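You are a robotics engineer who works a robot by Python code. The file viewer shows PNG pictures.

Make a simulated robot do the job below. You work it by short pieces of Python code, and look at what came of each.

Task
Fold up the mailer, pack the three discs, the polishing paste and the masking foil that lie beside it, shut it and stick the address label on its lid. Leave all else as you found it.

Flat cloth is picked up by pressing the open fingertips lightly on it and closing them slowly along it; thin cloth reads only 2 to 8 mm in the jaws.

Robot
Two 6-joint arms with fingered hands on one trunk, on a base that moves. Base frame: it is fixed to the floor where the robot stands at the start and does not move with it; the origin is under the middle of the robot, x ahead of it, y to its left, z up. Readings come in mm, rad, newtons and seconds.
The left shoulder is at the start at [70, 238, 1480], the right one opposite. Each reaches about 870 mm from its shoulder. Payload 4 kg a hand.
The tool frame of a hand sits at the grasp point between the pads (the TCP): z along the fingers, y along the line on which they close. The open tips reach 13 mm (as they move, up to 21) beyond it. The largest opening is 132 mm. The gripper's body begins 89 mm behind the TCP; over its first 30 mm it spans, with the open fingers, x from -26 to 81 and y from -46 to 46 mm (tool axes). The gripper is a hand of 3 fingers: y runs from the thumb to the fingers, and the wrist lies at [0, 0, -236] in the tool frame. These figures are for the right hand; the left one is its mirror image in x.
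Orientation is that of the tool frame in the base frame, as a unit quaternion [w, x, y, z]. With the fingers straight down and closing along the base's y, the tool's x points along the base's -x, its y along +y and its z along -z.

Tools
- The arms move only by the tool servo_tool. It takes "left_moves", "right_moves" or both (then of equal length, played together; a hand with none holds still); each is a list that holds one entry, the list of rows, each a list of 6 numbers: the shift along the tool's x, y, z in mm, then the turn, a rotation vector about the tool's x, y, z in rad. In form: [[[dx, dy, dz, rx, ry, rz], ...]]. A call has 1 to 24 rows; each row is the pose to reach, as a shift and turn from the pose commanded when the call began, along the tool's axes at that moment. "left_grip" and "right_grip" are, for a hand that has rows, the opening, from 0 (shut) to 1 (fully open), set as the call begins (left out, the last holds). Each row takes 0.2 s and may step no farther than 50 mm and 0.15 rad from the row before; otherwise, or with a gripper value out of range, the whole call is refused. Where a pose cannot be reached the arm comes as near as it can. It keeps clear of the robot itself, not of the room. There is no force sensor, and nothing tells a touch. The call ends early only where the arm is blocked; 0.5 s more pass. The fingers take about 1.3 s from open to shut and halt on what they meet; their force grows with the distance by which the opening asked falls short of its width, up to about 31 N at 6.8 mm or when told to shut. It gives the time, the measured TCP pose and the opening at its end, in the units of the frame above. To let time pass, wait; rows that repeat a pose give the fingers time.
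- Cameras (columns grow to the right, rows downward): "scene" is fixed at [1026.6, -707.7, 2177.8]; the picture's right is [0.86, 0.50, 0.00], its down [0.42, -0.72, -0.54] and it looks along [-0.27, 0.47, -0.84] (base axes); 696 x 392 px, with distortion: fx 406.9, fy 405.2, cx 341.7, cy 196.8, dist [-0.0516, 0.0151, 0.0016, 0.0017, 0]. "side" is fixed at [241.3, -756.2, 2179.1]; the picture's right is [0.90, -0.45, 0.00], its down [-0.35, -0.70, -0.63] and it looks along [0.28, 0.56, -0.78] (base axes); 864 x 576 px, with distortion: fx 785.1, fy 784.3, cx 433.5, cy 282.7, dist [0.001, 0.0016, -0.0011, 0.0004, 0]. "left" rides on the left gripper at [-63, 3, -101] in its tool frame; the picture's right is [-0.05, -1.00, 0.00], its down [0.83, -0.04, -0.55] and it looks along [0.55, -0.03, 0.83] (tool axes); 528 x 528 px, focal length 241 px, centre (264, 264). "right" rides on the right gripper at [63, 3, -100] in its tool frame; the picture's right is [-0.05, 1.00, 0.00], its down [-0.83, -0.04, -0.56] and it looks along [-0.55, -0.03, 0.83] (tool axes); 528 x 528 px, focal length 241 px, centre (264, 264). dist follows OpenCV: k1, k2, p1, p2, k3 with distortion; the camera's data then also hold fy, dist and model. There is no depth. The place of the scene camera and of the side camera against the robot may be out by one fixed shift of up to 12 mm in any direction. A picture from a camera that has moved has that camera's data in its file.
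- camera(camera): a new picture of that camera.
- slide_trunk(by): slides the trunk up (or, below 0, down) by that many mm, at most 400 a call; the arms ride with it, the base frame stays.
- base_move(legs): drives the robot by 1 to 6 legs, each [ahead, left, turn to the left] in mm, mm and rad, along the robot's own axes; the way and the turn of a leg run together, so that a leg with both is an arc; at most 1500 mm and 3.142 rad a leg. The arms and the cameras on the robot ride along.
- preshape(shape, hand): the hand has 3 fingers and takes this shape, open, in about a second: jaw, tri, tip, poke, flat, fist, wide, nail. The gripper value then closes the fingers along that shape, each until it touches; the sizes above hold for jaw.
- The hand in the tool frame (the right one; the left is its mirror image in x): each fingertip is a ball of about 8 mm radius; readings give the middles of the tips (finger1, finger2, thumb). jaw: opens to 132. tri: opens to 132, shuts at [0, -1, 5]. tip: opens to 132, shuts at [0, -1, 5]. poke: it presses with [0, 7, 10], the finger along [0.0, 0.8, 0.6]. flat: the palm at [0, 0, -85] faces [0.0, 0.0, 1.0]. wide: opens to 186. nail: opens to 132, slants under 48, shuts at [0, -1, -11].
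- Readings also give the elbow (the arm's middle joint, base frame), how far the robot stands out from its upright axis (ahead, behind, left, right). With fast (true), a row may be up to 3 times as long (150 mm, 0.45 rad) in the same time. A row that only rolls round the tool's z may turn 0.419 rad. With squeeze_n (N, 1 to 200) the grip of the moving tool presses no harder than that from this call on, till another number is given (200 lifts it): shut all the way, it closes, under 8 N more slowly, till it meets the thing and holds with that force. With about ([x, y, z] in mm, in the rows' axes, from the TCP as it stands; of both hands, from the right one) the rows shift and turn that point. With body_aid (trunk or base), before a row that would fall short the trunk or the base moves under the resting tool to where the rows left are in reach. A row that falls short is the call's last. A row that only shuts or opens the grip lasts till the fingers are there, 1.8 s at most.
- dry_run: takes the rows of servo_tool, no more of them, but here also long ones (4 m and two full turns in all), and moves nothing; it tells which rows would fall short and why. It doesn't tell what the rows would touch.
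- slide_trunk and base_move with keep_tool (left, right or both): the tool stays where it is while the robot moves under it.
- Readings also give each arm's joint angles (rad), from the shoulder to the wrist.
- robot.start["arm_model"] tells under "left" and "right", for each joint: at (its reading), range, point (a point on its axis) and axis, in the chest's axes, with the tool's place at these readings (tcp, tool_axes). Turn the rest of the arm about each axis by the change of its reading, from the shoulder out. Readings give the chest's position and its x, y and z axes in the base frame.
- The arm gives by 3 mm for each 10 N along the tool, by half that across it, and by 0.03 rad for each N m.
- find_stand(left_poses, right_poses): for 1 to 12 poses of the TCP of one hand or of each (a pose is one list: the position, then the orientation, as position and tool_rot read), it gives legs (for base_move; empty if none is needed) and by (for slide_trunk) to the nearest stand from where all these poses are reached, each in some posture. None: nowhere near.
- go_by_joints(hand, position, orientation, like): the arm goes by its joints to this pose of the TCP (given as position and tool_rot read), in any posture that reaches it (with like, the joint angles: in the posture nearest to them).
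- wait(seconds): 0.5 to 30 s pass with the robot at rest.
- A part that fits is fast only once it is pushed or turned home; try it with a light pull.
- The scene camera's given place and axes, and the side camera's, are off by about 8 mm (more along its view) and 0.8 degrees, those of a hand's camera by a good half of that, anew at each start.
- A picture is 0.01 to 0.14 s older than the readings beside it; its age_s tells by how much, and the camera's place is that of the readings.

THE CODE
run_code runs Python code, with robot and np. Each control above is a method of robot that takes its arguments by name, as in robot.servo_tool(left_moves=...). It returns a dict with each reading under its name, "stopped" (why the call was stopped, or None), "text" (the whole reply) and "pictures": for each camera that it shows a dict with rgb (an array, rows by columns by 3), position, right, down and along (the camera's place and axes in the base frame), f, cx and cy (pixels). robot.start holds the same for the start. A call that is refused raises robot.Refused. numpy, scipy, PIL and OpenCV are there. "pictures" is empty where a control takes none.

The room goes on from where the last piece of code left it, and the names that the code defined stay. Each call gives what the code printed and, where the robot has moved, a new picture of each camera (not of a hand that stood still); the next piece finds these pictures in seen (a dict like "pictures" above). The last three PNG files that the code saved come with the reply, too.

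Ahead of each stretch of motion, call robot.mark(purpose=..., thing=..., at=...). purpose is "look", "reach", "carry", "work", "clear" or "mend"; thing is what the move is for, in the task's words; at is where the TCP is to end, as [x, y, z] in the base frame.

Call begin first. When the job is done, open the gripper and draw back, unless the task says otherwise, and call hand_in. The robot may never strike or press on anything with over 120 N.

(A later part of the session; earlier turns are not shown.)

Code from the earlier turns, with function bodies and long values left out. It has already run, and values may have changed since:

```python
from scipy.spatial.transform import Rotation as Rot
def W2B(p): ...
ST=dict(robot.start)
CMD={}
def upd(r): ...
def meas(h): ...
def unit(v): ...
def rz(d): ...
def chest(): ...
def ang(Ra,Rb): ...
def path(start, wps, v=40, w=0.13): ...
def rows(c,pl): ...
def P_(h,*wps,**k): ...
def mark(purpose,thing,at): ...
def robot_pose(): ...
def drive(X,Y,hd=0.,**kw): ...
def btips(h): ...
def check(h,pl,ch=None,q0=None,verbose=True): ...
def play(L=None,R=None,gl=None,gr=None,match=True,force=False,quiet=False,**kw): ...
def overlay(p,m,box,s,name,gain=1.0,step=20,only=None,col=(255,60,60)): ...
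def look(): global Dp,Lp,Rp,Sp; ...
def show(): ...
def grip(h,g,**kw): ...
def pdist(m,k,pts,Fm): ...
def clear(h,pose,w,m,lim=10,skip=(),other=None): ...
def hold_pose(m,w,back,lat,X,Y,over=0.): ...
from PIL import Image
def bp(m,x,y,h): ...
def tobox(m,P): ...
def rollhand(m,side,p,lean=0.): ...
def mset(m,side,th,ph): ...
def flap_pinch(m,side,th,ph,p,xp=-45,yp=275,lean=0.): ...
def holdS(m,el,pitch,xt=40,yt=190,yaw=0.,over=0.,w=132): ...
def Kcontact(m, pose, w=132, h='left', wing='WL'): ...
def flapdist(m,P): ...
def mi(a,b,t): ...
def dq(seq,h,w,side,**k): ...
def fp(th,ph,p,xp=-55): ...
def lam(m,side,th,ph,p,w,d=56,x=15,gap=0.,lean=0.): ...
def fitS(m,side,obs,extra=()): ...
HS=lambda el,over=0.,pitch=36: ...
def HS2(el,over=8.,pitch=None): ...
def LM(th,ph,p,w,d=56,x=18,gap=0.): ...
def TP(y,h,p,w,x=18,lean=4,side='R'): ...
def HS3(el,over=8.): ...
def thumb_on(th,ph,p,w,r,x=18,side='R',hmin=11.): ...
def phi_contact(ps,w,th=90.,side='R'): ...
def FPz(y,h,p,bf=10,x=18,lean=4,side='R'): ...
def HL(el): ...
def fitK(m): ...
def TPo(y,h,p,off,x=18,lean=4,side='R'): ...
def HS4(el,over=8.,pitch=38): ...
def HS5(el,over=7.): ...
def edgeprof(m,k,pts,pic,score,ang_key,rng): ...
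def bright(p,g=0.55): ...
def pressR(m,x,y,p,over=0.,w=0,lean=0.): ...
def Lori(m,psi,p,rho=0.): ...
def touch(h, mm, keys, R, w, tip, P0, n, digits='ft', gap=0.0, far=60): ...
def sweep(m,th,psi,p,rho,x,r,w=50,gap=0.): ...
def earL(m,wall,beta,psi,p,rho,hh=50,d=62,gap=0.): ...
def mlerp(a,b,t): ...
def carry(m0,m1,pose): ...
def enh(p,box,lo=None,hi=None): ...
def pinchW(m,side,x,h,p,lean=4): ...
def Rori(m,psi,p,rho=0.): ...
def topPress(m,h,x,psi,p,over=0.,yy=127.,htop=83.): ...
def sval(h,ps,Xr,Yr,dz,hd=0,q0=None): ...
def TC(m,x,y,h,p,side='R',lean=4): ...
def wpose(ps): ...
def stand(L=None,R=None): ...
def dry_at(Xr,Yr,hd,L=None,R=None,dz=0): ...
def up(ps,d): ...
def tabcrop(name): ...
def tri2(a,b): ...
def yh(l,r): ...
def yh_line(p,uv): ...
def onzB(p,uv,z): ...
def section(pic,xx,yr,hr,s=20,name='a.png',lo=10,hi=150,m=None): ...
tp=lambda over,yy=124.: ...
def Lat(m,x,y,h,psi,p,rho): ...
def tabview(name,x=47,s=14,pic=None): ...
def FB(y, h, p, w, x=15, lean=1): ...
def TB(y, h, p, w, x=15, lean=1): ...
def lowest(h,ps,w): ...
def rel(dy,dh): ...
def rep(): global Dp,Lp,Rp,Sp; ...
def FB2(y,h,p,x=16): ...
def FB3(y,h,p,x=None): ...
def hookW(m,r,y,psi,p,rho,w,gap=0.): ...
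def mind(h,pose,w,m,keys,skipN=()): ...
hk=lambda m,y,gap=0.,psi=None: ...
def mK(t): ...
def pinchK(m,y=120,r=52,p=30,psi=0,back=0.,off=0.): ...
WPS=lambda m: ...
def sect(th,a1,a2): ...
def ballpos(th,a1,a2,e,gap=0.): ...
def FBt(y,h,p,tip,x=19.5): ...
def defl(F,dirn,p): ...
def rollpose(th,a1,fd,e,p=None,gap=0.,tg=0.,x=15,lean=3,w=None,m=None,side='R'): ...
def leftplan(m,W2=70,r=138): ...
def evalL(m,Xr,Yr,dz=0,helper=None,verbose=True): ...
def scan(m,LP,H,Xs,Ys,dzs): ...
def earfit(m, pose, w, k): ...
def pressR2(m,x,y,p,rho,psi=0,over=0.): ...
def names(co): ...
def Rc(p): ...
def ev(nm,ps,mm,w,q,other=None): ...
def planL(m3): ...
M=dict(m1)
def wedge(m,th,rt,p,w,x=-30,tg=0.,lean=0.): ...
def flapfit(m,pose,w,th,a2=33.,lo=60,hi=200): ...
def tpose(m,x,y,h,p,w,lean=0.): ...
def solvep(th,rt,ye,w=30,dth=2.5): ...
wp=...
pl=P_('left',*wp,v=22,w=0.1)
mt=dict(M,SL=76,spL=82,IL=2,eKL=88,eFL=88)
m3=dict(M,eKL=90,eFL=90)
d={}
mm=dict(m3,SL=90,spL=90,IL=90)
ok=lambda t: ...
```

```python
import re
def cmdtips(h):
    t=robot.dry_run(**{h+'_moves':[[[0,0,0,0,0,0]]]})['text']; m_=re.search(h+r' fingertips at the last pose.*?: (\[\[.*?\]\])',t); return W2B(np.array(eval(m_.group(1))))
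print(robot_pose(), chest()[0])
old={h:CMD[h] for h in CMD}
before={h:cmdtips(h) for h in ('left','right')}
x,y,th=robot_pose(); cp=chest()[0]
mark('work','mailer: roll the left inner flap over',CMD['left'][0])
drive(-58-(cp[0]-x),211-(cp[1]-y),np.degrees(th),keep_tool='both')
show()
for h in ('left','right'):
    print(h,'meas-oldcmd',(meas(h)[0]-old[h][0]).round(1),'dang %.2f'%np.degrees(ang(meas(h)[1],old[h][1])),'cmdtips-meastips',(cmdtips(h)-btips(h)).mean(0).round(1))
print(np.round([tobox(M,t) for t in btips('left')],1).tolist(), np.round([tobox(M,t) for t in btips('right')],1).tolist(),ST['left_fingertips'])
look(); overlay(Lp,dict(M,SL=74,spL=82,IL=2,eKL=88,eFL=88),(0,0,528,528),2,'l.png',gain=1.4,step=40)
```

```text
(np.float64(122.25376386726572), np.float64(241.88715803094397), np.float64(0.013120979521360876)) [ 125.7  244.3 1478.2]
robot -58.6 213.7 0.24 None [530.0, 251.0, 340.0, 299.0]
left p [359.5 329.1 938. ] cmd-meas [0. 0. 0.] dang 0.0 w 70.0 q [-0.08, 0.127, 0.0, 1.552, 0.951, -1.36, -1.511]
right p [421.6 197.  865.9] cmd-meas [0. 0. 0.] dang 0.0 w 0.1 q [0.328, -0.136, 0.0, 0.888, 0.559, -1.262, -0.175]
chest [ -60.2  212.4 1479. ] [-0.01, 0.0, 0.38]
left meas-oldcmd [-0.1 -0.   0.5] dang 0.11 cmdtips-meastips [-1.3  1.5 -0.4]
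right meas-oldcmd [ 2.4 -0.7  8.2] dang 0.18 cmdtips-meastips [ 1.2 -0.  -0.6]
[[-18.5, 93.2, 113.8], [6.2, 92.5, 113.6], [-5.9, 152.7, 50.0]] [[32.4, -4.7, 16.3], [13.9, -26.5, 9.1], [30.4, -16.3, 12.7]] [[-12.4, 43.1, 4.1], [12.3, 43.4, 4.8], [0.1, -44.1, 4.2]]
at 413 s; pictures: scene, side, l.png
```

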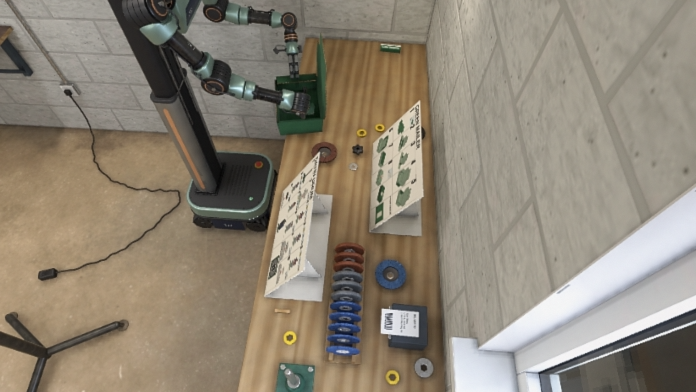

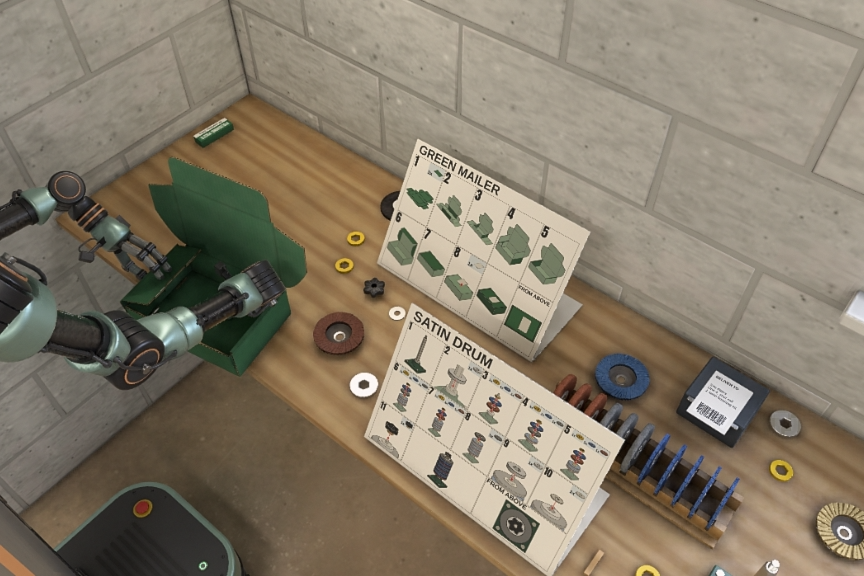

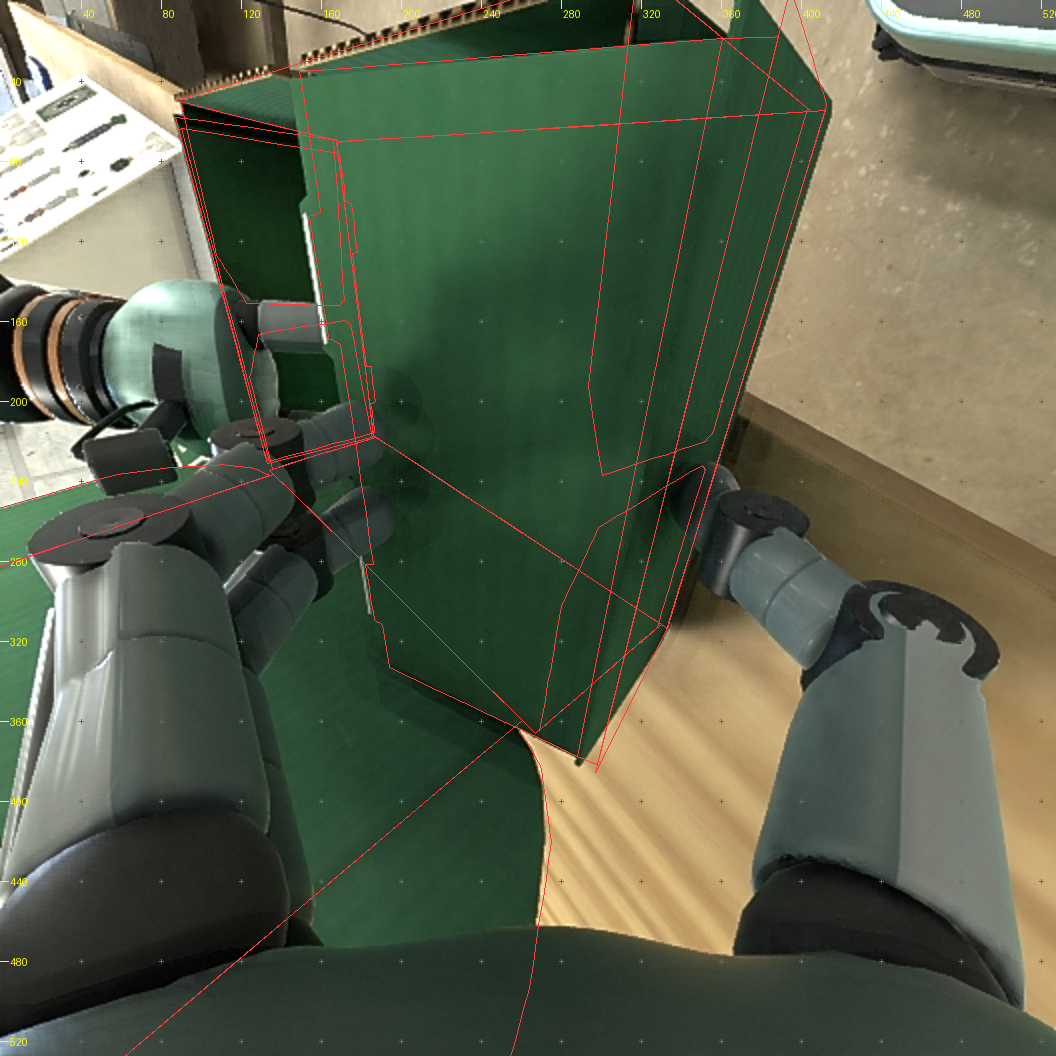

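```python
print(np.round([tobox(M,t) for t in before['right']],1).tolist(), np.round([tobox(M,t) for t in cmdtips('right')],1).tolist())
for s in ((84,80,168,56,50),(90,85,182,56,None),(90,92,197,55,None),(90,92,197,55,60),(90,93,215,54,62),(90,93,228,54,66),(90,93,238,53,70)):
    ps,mm,info=rollpose(*s,w=70,m=m3,side='L',x=3); print(s,info,tobox(M,ps[0]).round(),clear('left',ps,70,mm,lim=4))
```

```text
[[28.9, -2.8, 8.1], [12.6, -25.6, 1.1], [27.4, -15.2, 4.1]] [[32.7, -4.3, 16.1], [17.0, -26.3, 7.1], [32.6, -16.5, 11.1]]
(84, 80, 168, 56, 50) ([-81.1, 100.2], 50, [-147.7, 44.3]) [  3. 118.  76.] ['SL:ttip 1', 'IL:ftip -0']
(90, 85, 182, 56, None) ([-69.2, 85.9], np.float64(56.5), [-141.8, 37.9]) [  3. 108.  66.] ['eKL:ttip 3', 'SL:ttip -0', 'IL:ftip -0']
(90, 92, 197, 55, None) ([-70.2, 70.5], np.float64(55.5), [-141.9, 21.2]) [  3. 109.  50.] ['eKL:ttip 3', 'SL:ttip 0', 'IL:ftip -0']
(90, 92, 197, 55, 60) ([-70.2, 70.5], 60, [-145.5, 27.0]) [  3. 110.  53.] ['SL:ttip 4', 'IL:ftip -0']
(90, 93, 215, 54, 62) ([-76.0, 54.2], 62, [-152.8, 13.4]) [  3. 117.  38.] ['IL:ftip -0']
(90, 93, 228, 54, 66) ([-82.5, 43.7], 66, [-162.0, 8.3]) [  3. 124.  31.] ['IL:ftip -0', 'bench:ttip 2']
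(90, 93, 238, 53, 70) ([-89.6, 37.6], 70, [-171.3, 7.8]) [  3. 132.  27.] ['IL:ftip -0', 'bench:ttip 1']
at 415 s; pictures: scene, side
```

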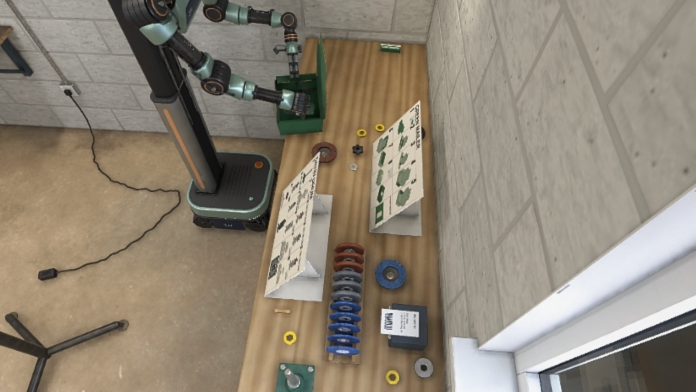

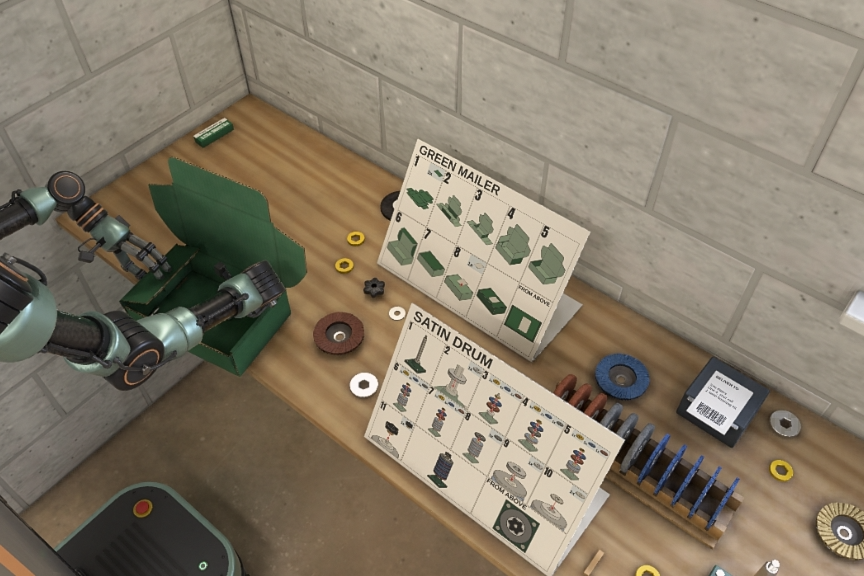

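```python
wp=[rollpose(*s,w=70,m=m3,side='L',x=x)[0] for s,x in (((82,80,163,56,46),-3),((86,82,171,56,51),0),((90,85,182,56,56.5),2),((90,92,197,55,55.5),3),((90,93,208,54,58),3),((90,93,220,54,62),3))]
pl=P_('left',*wp,v=12,w=0.08)
H2=(CMD['right'][0]-np.array([0,0,8.]),CMD['right'][1])
pr=path(CMD['right'],[H2],v=4)
check('left',pl)
mark('work','mailer: roll the left inner flap over',wp[-1][0])
play(L=pl,R=pr,match=False)
look()
print(np.round([tobox(M,t) for t in btips('left')],1).tolist(), np.round([tobox(M,t) for t in btips('right')],1).tolist(),ST['left_fingertips'])
overlay(Lp,dict(M,SL=90,spL=93,IL=37,eKL=90,eFL=90),(0,0,528,528),2,'l.png',gain=1.6,step=40)
Image.fromarray(Rp['rgb']).resize((1056,1056),Image.LANCZOS).save('r.png')
```

```text
left n 9 ikerr 0.0 margin 0.34 self 0.09 |j6|>1.32 jump 0.10 armYmax 550 armZmin 1040 q [-0.03, -0.06, 0.0, 1.49, 0.42, -1.33, -1.44]
left p [370.5 324.5 887. ] cmd-meas [-0.9 -0.1 -0.1] dang 0.3 w 72.4 q [-0.045, -0.058, 0.0, 1.508, 0.426, -1.326, -1.447]
right p [427.1 199.4 865.5] cmd-meas [-5.6 -2.4 -7.6] dang 0.2 w 0.1 q [0.347, -0.136, 0.0, 0.859, 0.562, -1.251, -0.175]
chest [ -60.6  212.  1478.9] [0.01, -0.02, 0.38]
[[-8.4, 77.0, 50.4], [15.1, 78.0, 51.2], [4.3, 155.8, 9.6]] [[38.4, -3.4, 15.9], [19.9, -25.2, 8.8], [36.3, -15.0, 12.3]] [[-12.1, 44.7, 4.7], [11.4, 44.1, 4.8], [0.1, -44.1, 4.2]]
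at 418 s; pictures: scene, left, side, l.png, r.png
```

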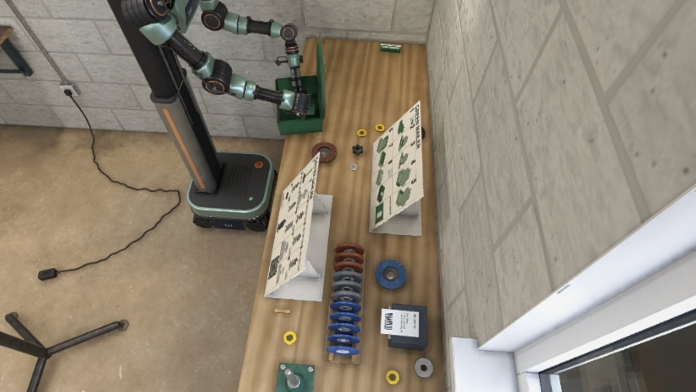

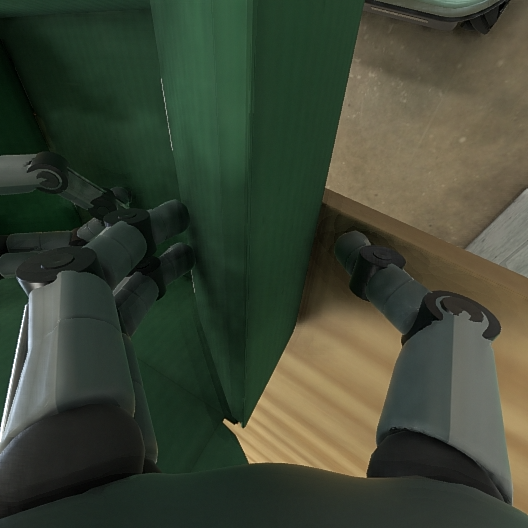

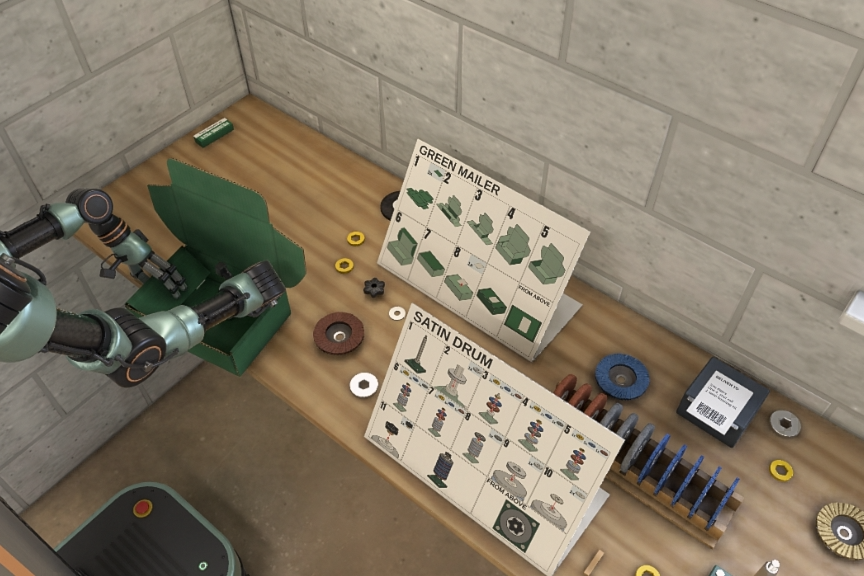

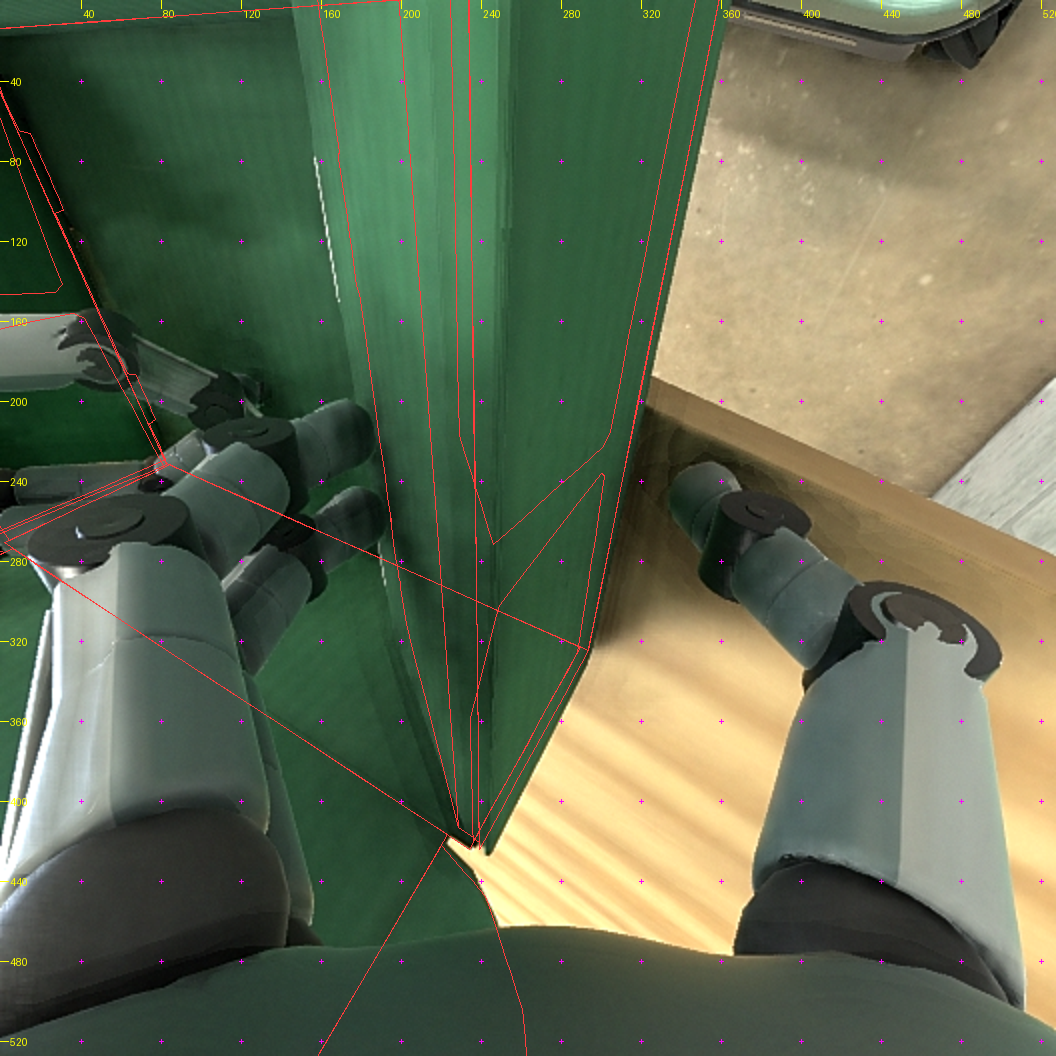

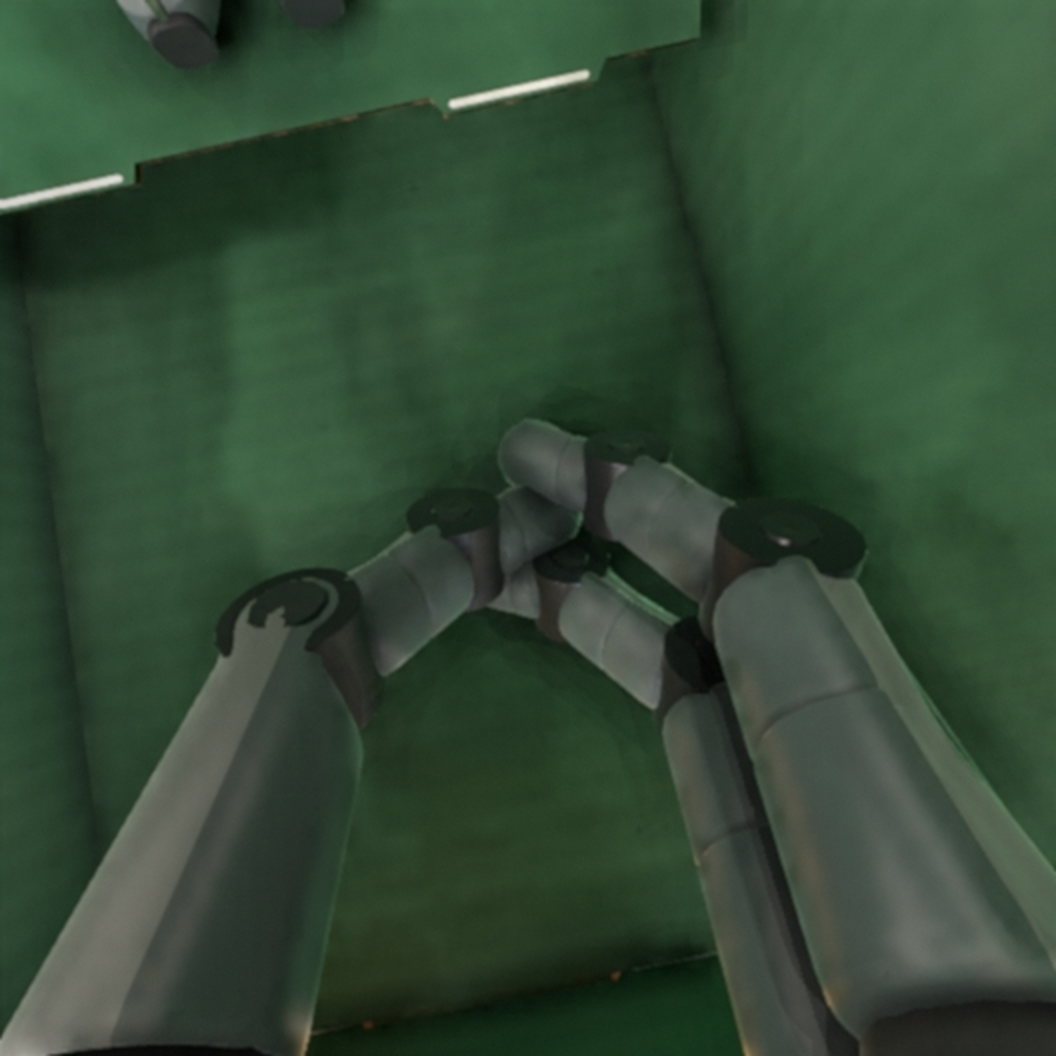

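```python
def tcpL(m,x,y,h,p,lean=2): return bp(m,x,y,h),rollhand(m,'L',p,lean)
wp=[rollpose(90,93,238,55,66,w=43,m=m3,side='L',x=3)[0],rollpose(90,93,245,58,73,w=43,m=m3,side='L',x=3)[0],tcpL(M,3,126.5,18.5,79)]
for ps in wp: print(tobox(M,ps[0]).round(1),clear('left',ps,43,dict(m3,SL=90,spL=92,IL=70),lim=4,skip=('IL',)))
pl=P_('left',*wp,v=6,w=0.07)
check('left',pl)
mark('work','mailer: roll the left inner flap over',wp[-1][0])
play(L=pl,gl=43/132)
look()
print(np.round([tobox(M,t) for t in btips('left')],1).tolist(), np.round([tobox(M,t) for t in btips('right')],1).tolist(),ST['left_fingertips'])
overlay(Lp,dict(M,SL=90,spL=92,IL=70,eKL=90,eFL=90),(0,0,528,528),2,'l.png',gain=1.6,step=40)
overlay(Rp,dict(M,SL=90,spL=92,IL=70,eKL=90,eFL=90),(0,0,400,160),3,'r.png',gain=1.2,step=40,only=('IL','base'))
```

```text
[  2.7 118.   28.3] ['SL:ttip 1']
[  2.7 122.8  25. ] []
[  3.  126.5  18.5] ['bench:ttip 1']
left n 5 ikerr 0.0 margin 0.20 self -0.05 |j6|>1.34 jump 0.12 armYmax 491 armZmin 1042 q [0.02, -0.2, 0.0, 1.44, -0.02, -1.39, -1.37]
left hand would fall short: row 5 (row 5: the arm would meet the robot's body; short by 6.0 mm and 0.07 rad; no clear posture reaches the last pose from here; it does with the base -100.0 mm ahead and 0.0 to the left; it does with the tool turned by [-0.052, -0.262, 0.035] rad about the base axes; with body_aid the robot looks for a place from which the rows are in reach)
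left fingertips at the last pose, as now bent (base frame): [[215.0, 412.0, 874.0], [235.0, 426.0, 874.0], [175.0, 488.0, 859.0]]
left n 5 ikerr 0.0 margin 0.20 self -0.05 |j6|>1.34 jump 0.12 armYmax 491 armZmin 1042 q [0.02, -0.2, 0.0, 1.44, -0.02, -1.39, -1.37]
Traceback (most recent call last):
  File "code273", line 7, in <module>
    play(L=pl,gl=43/132)
    ~~~~^^^^^^^^^^^^^^^^
  File "code16", line 25, in play
    if 'fall short' in t: print(t); [check(h,pls[h]) for h in pls]; raise Exception('dry run not ok')
                                                                    ^^^^^^^^^^^^^^^^^^^^^^^^^^^^^^^^^
Exception: dry run not ok
at 418 s; pictures: scene, side
```

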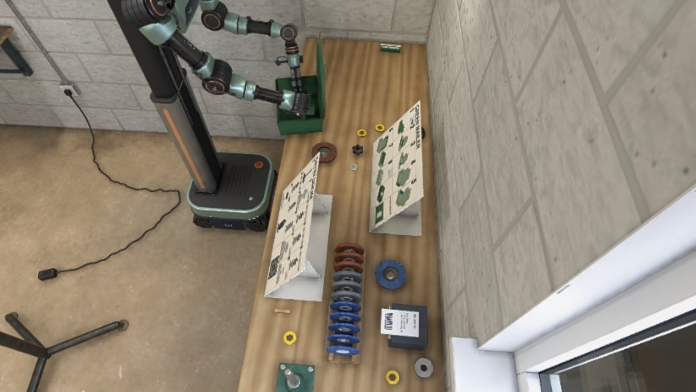

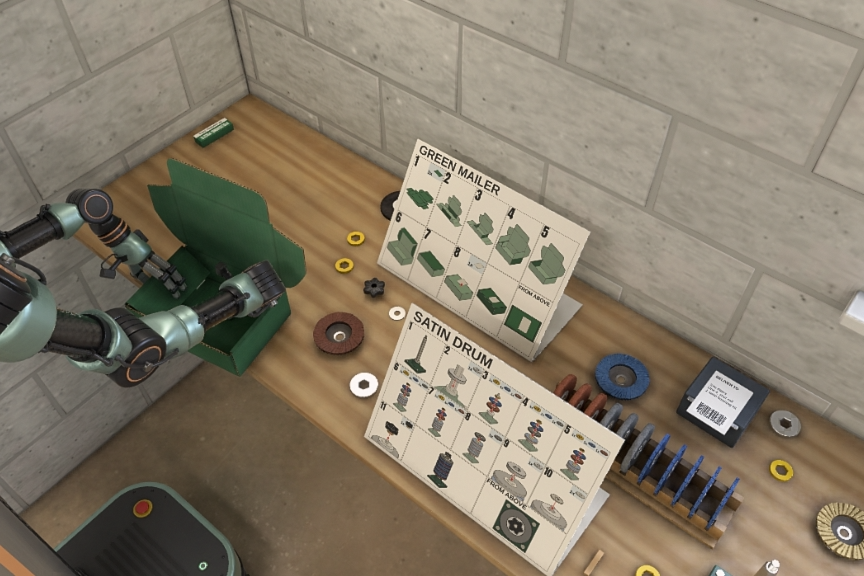

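```python
for x,p,ln in ((3,77,2),(3,78,-3),(3,78,-6),(3,79,-6),(8,80,-6),(3,76,0)):
    ps=tcpL(M,x,126.5,18.5,p,ln)
    t=robot.dry_run(left_moves=[rows(CMD['left'],wp[:2]+[ps])])['text']
    print(x,p,ln,ok(t),'s%.3f'%sval('left',ps,*chest()[0][:2],0,0.38)[1],clear('left',ps,43,dict(m3,SL=90,spL=92,IL=70),lim=12,skip=('IL','base')))
```

```text
3 77 2 False s-0.033 ['bench:ttip 0']
3 78 -3 True s-0.023 ['bench:ttip 1']
3 78 -6 True s-0.011 ['bench:ttip 1']
3 79 -6 True s-0.020 ['bench:ttip 1']
8 80 -6 True s-0.025 ['bench:ttip 2']
3 76 0 True s-0.015 ['bench:ttip -0']
at 421 s; pictures: scene, side
```

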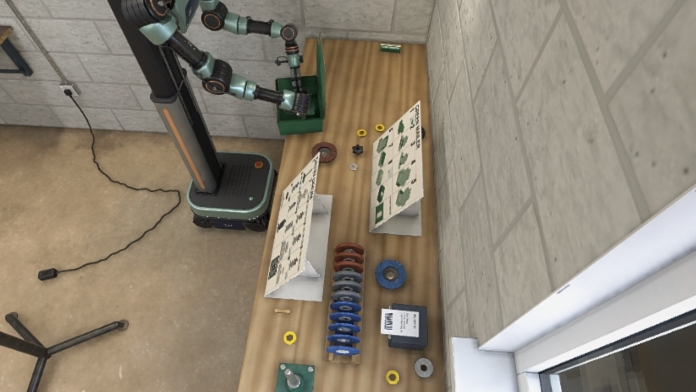

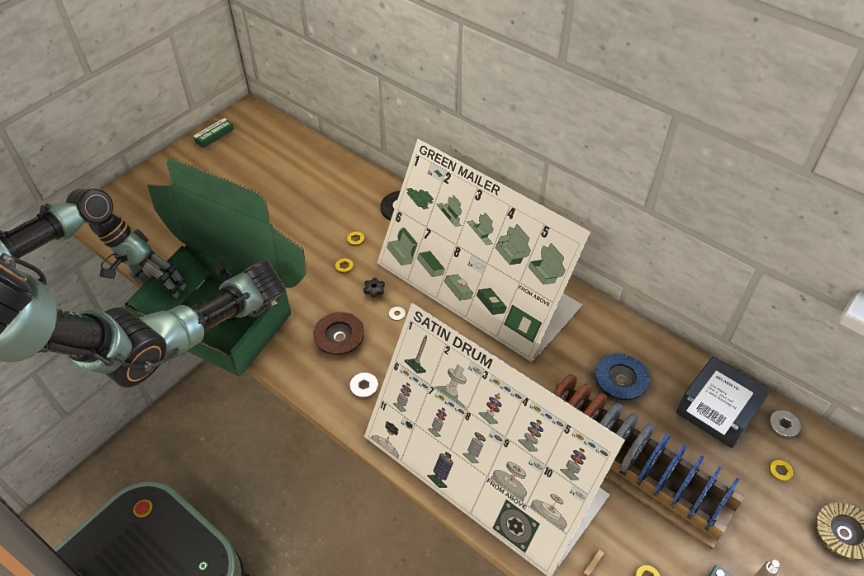

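```python
wp=[rollpose(90,93,238,55,66,w=43,m=m3,side='L',x=3,lean=0)[0],rollpose(90,93,245,58,73,w=43,m=m3,side='L',x=4,lean=-3)[0],tcpL(M,5,126.5,18.5,79,-6)]
pl=P_('left',*wp,v=6,w=0.07)
mark('work','mailer: roll the left inner flap over',wp[-1][0])
play(L=pl,gl=43/132)
look()
print(np.round([tobox(M,t) for t in btips('left')],1).tolist(), np.round([tobox(M,t) for t in btips('right')],1).tolist(),ST['left_fingertips'])
overlay(Lp,dict(M,SL=90,spL=92,IL=70,eKL=90,eFL=90),(0,0,528,528),2,'l.png',gain=1.6,step=40)
overlay(Rp,dict(M,SL=90,spL=92,IL=70,eKL=90,eFL=90),(0,0,400,160),3,'r.png',gain=1.2,step=40,only=('IL','base'))
```

```text
left p [369.7 331.9 871.6] cmd-meas [ 0.6  0.2 -0.2] dang 0.4 w 32.7 q [0.112, -0.171, 0.0, 1.337, 0.044, -1.508, -1.365]
right p [426.7 199.1 865.4] cmd-meas [-5.1 -2.1 -7.5] dang 0.2 w 0.1 q [0.347, -0.138, 0.0, 0.859, 0.562, -1.251, -0.175]
chest [ -57.   212.8 1478.5] [-0.0, 0.05, 0.38]
[[-8.6, 101.3, 20.1], [16.1, 100.3, 17.5], [4.1, 146.0, 11.0]] [[36.1, -4.1, 16.9], [19.4, -25.9, 9.4], [37.0, -16.1, 12.4]] [[-12.5, 24.9, 4.8], [12.3, 25.3, 5.1], [0.0, -20.7, 3.7]]
at 423 s; pictures: scene, left, side, l.png, r.png
```

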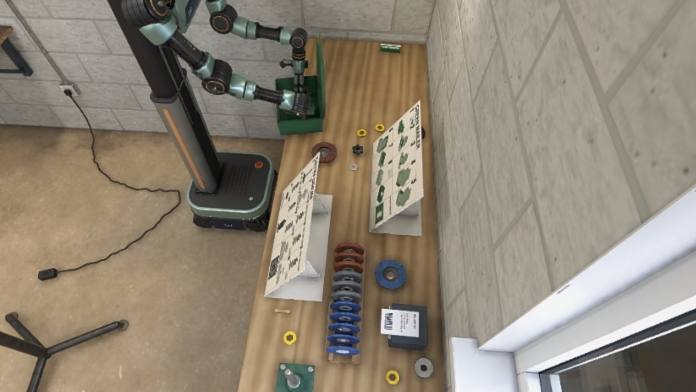

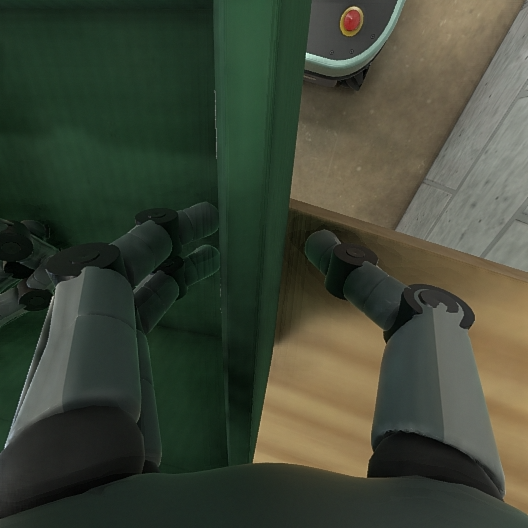

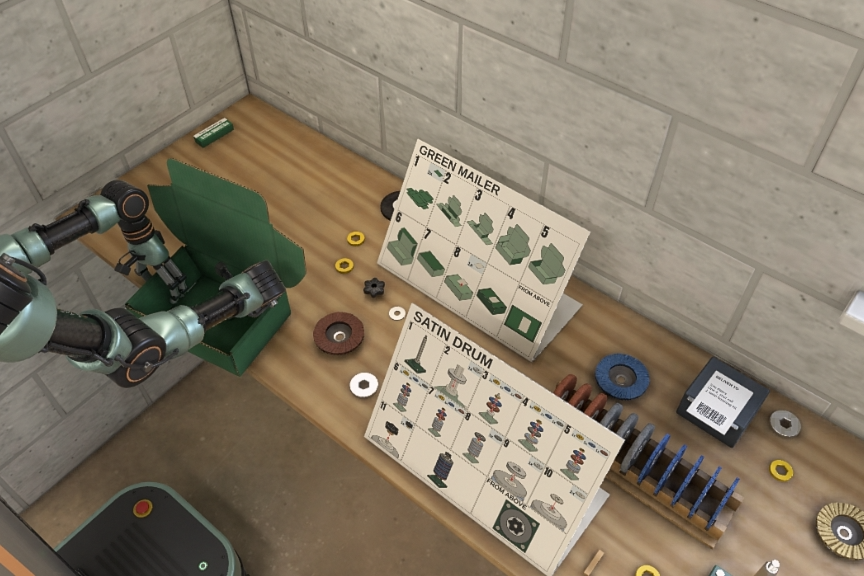

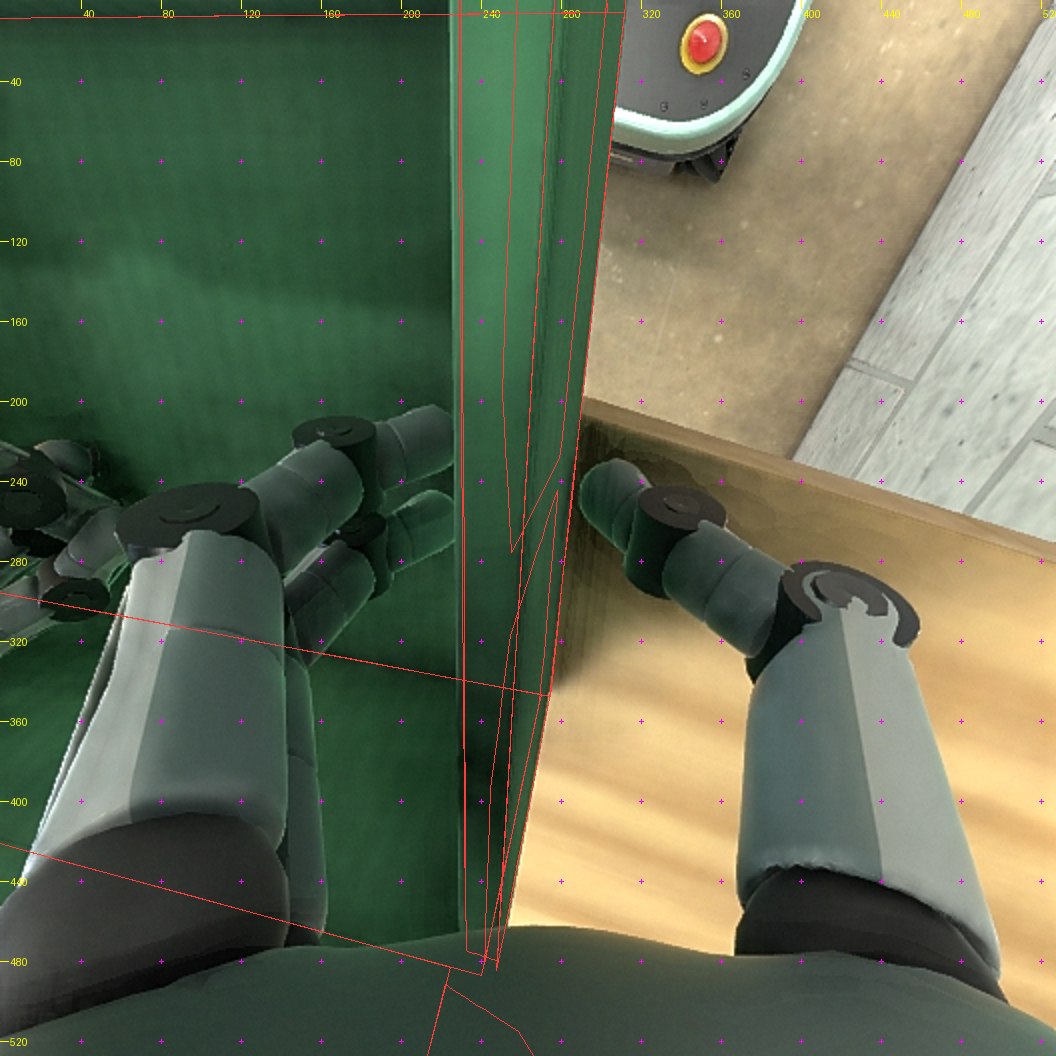

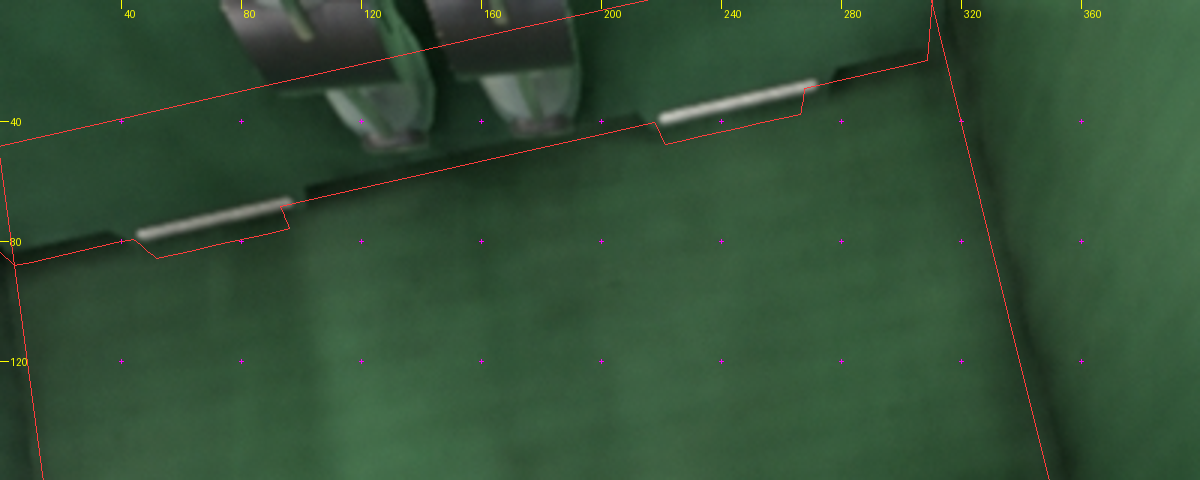

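```python
mark('work','mailer: press the left flap tabs into their slots',CMD['left'][0])
grip('left',0,squeeze_n=200)
upd(robot.wait(seconds=0.5)); show()
look()
print(np.round([tobox(M,t) for t in btips('left')],1).tolist(), np.round([tobox(M,t) for t in btips('right')],1).tolist(),ST['left_fingertips'],ST['left_width'])
overlay(Lp,dict(M,SL=90,spL=90,IL=90,eKL=90,eFL=90),(0,0,528,528),2,'l.png',gain=1.6,step=40)
overlay(Rp,dict(M,SL=90,spL=90,IL=90,eKL=90,eFL=90),(0,0,400,160),3,'r.png',gain=1.2,step=40,only=('IL','base'))
```

```text
left width 29.0 [[-12.1, 25.6, 4.0], [11.9, 27.0, 4.2], [-0.1, -12.9, 2.3]] None
left p [368.9 333.9 870.4] cmd-meas [ 1.3 -1.7  1. ] dang 0.2 w 27.9 q [0.11, -0.169, 0.0, 1.335, 0.044, -1.506, -1.365]
right p [426.6 199.  865.4] cmd-meas [-5.1 -2.  -7.5] dang 0.4 w 0.1 q [0.346, -0.136, 0.0, 0.86, 0.562, -1.251, -0.176]
chest [ -57.2  213.4 1479. ] [-0.04, 0.04, 0.39]
[[-8.5, 102.8, 19.7], [15.9, 102.0, 16.7], [3.7, 140.7, 12.8]] [[36.0, -4.1, 16.9], [19.4, -26.1, 9.5], [37.4, -16.1, 12.2]] [[-12.1, 25.6, 4.0], [12.4, 25.8, 4.6], [-0.1, -12.9, 2.3]] 27.9
at 426 s; pictures: scene, left, side, l.png, r.png
```

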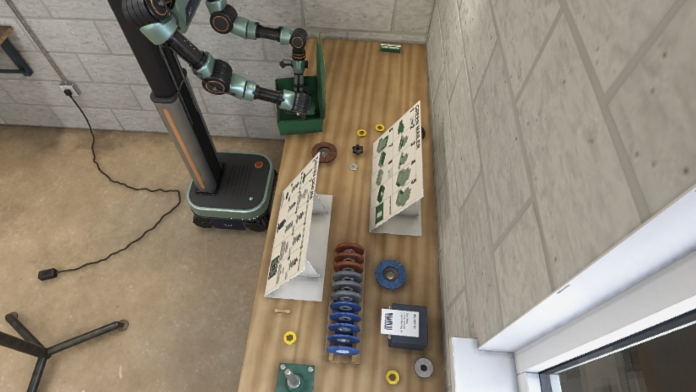

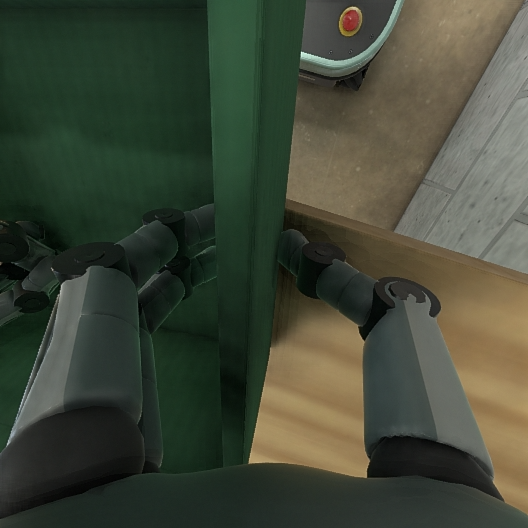

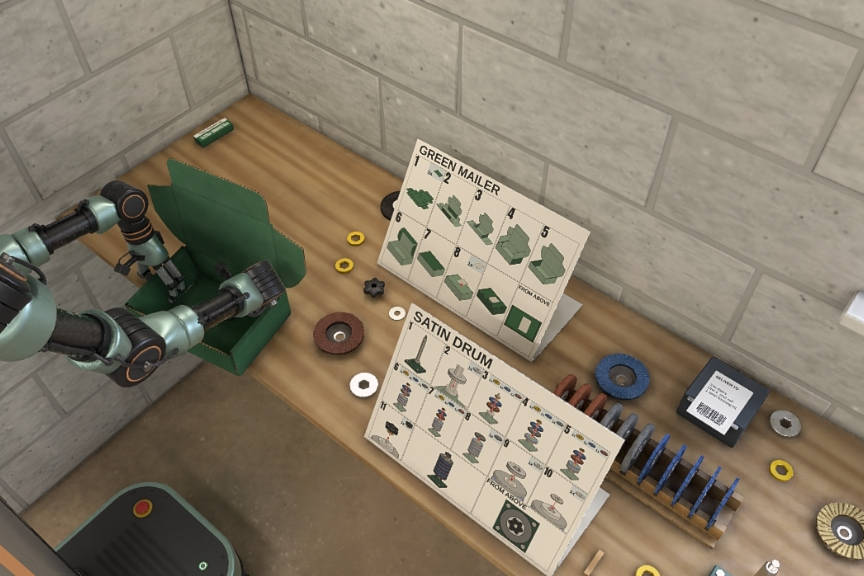

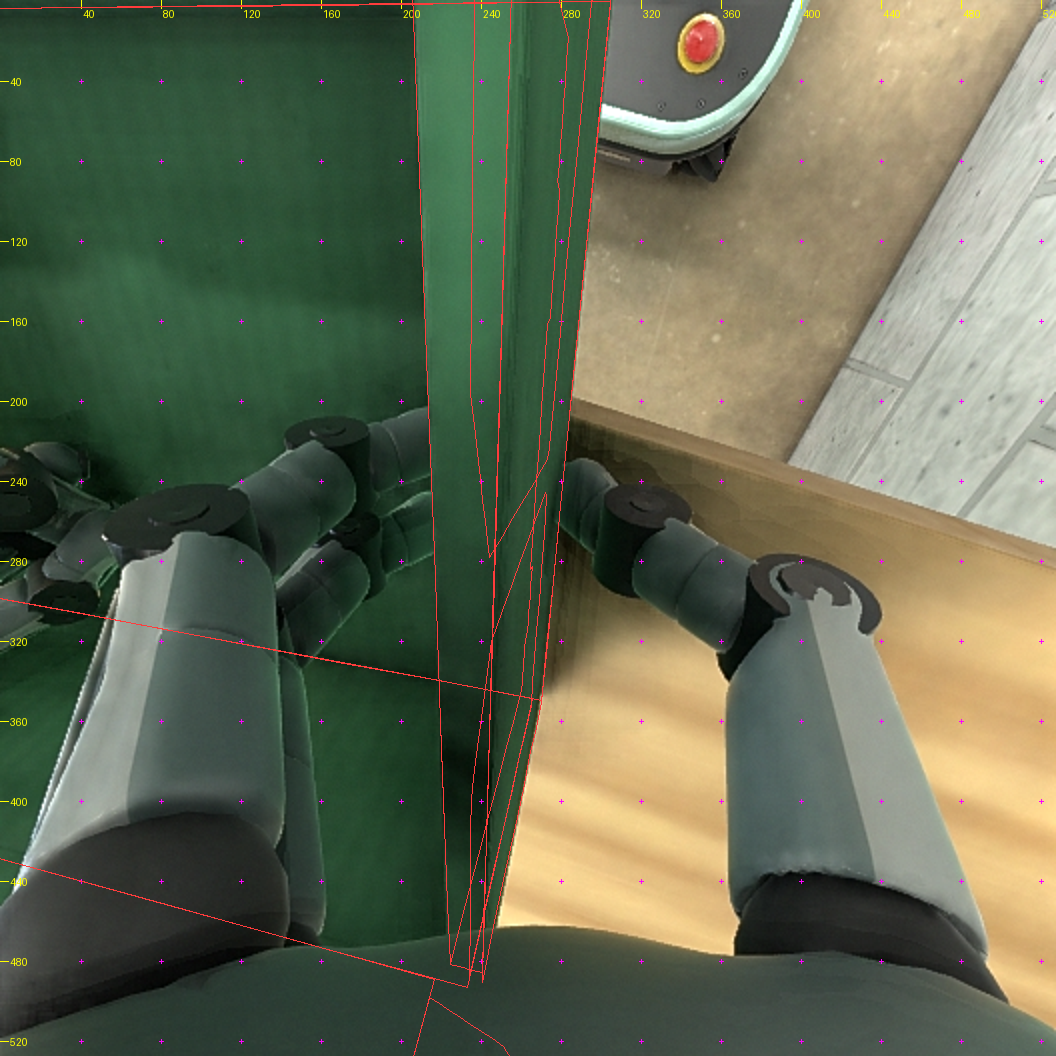

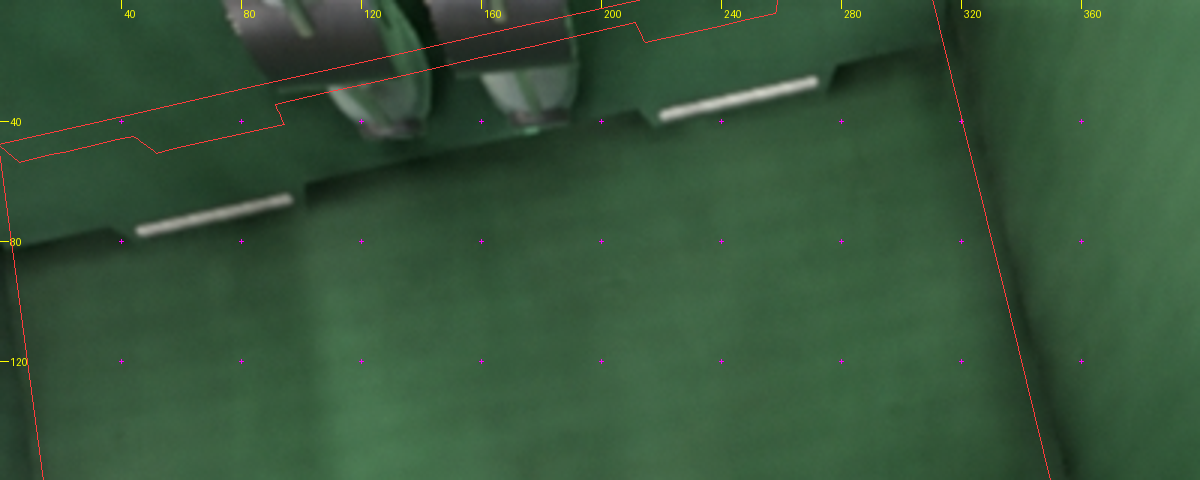

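```python
def rot_about(ps,P,axis,deg):
    Rr=Rot.from_rotvec(unit(axis)*np.radians(deg)).as_matrix(); return P+Rr@(ps[0]-P),Rr@ps[1]
ex=rz(M['rz'])@np.array([1.,0,0]); ey=rz(M['rz'])@np.array([0,1.,0])
th_=btips('left')[2]
tg=rot_about(CMD['left'],th_,ex,-8); tg=(tg[0]+ey*2.0,tg[1])
print(tobox(M,tg[0]).round(1),np.round(rz(-M['rz'])@tg[1][:,2],2))
pl=P_('left',tg,v=2,w=0.03)
mark('work','mailer: press the left flap tabs into their slots',tg[0])
play(L=pl)
look()
print(np.round([tobox(M,t) for t in btips('left')],1).tolist(), np.round([tobox(M,t) for t in btips('right')],1).tolist(),ST['left_fingertips'],ST['left_width'])
overlay(Rp,dict(M,SL=90,spL=90,IL=90,eKL=90,eFL=90),(0,0,400,160),3,'r.png',gain=1.2,step=40,only=('IL','base'))
```

```text
[  5.  129.4  20.4] [-0.1 -0.3 -0.9]
left p [367.9 337.  869.6] cmd-meas [ 1.8 -1.9  3.7] dang 0.4 w 22.9 q [0.089, -0.093, 0.0, 1.349, 0.25, -1.478, -1.408]
right p [426.7 199.  865.5] cmd-meas [-5.2 -2.1 -7.6] dang 0.2 w 0.1 q [0.346, -0.136, 0.0, 0.862, 0.56, -1.253, -0.175]
chest [ -56.5  214.8 1479.8] [-0.06, 0.06, 0.39]
[[-8.6, 109.0, 21.3], [14.6, 107.3, 18.2], [4.0, 140.4, 11.5]] [[36.1, -4.1, 17.0], [19.5, -26.0, 9.6], [37.6, -16.1, 12.3]] [[-11.9, 23.0, 4.2], [11.6, 23.6, 5.2], [0.6, -9.9, 2.1]] 22.9
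at 428 s; pictures: scene, left, side, r.png
```

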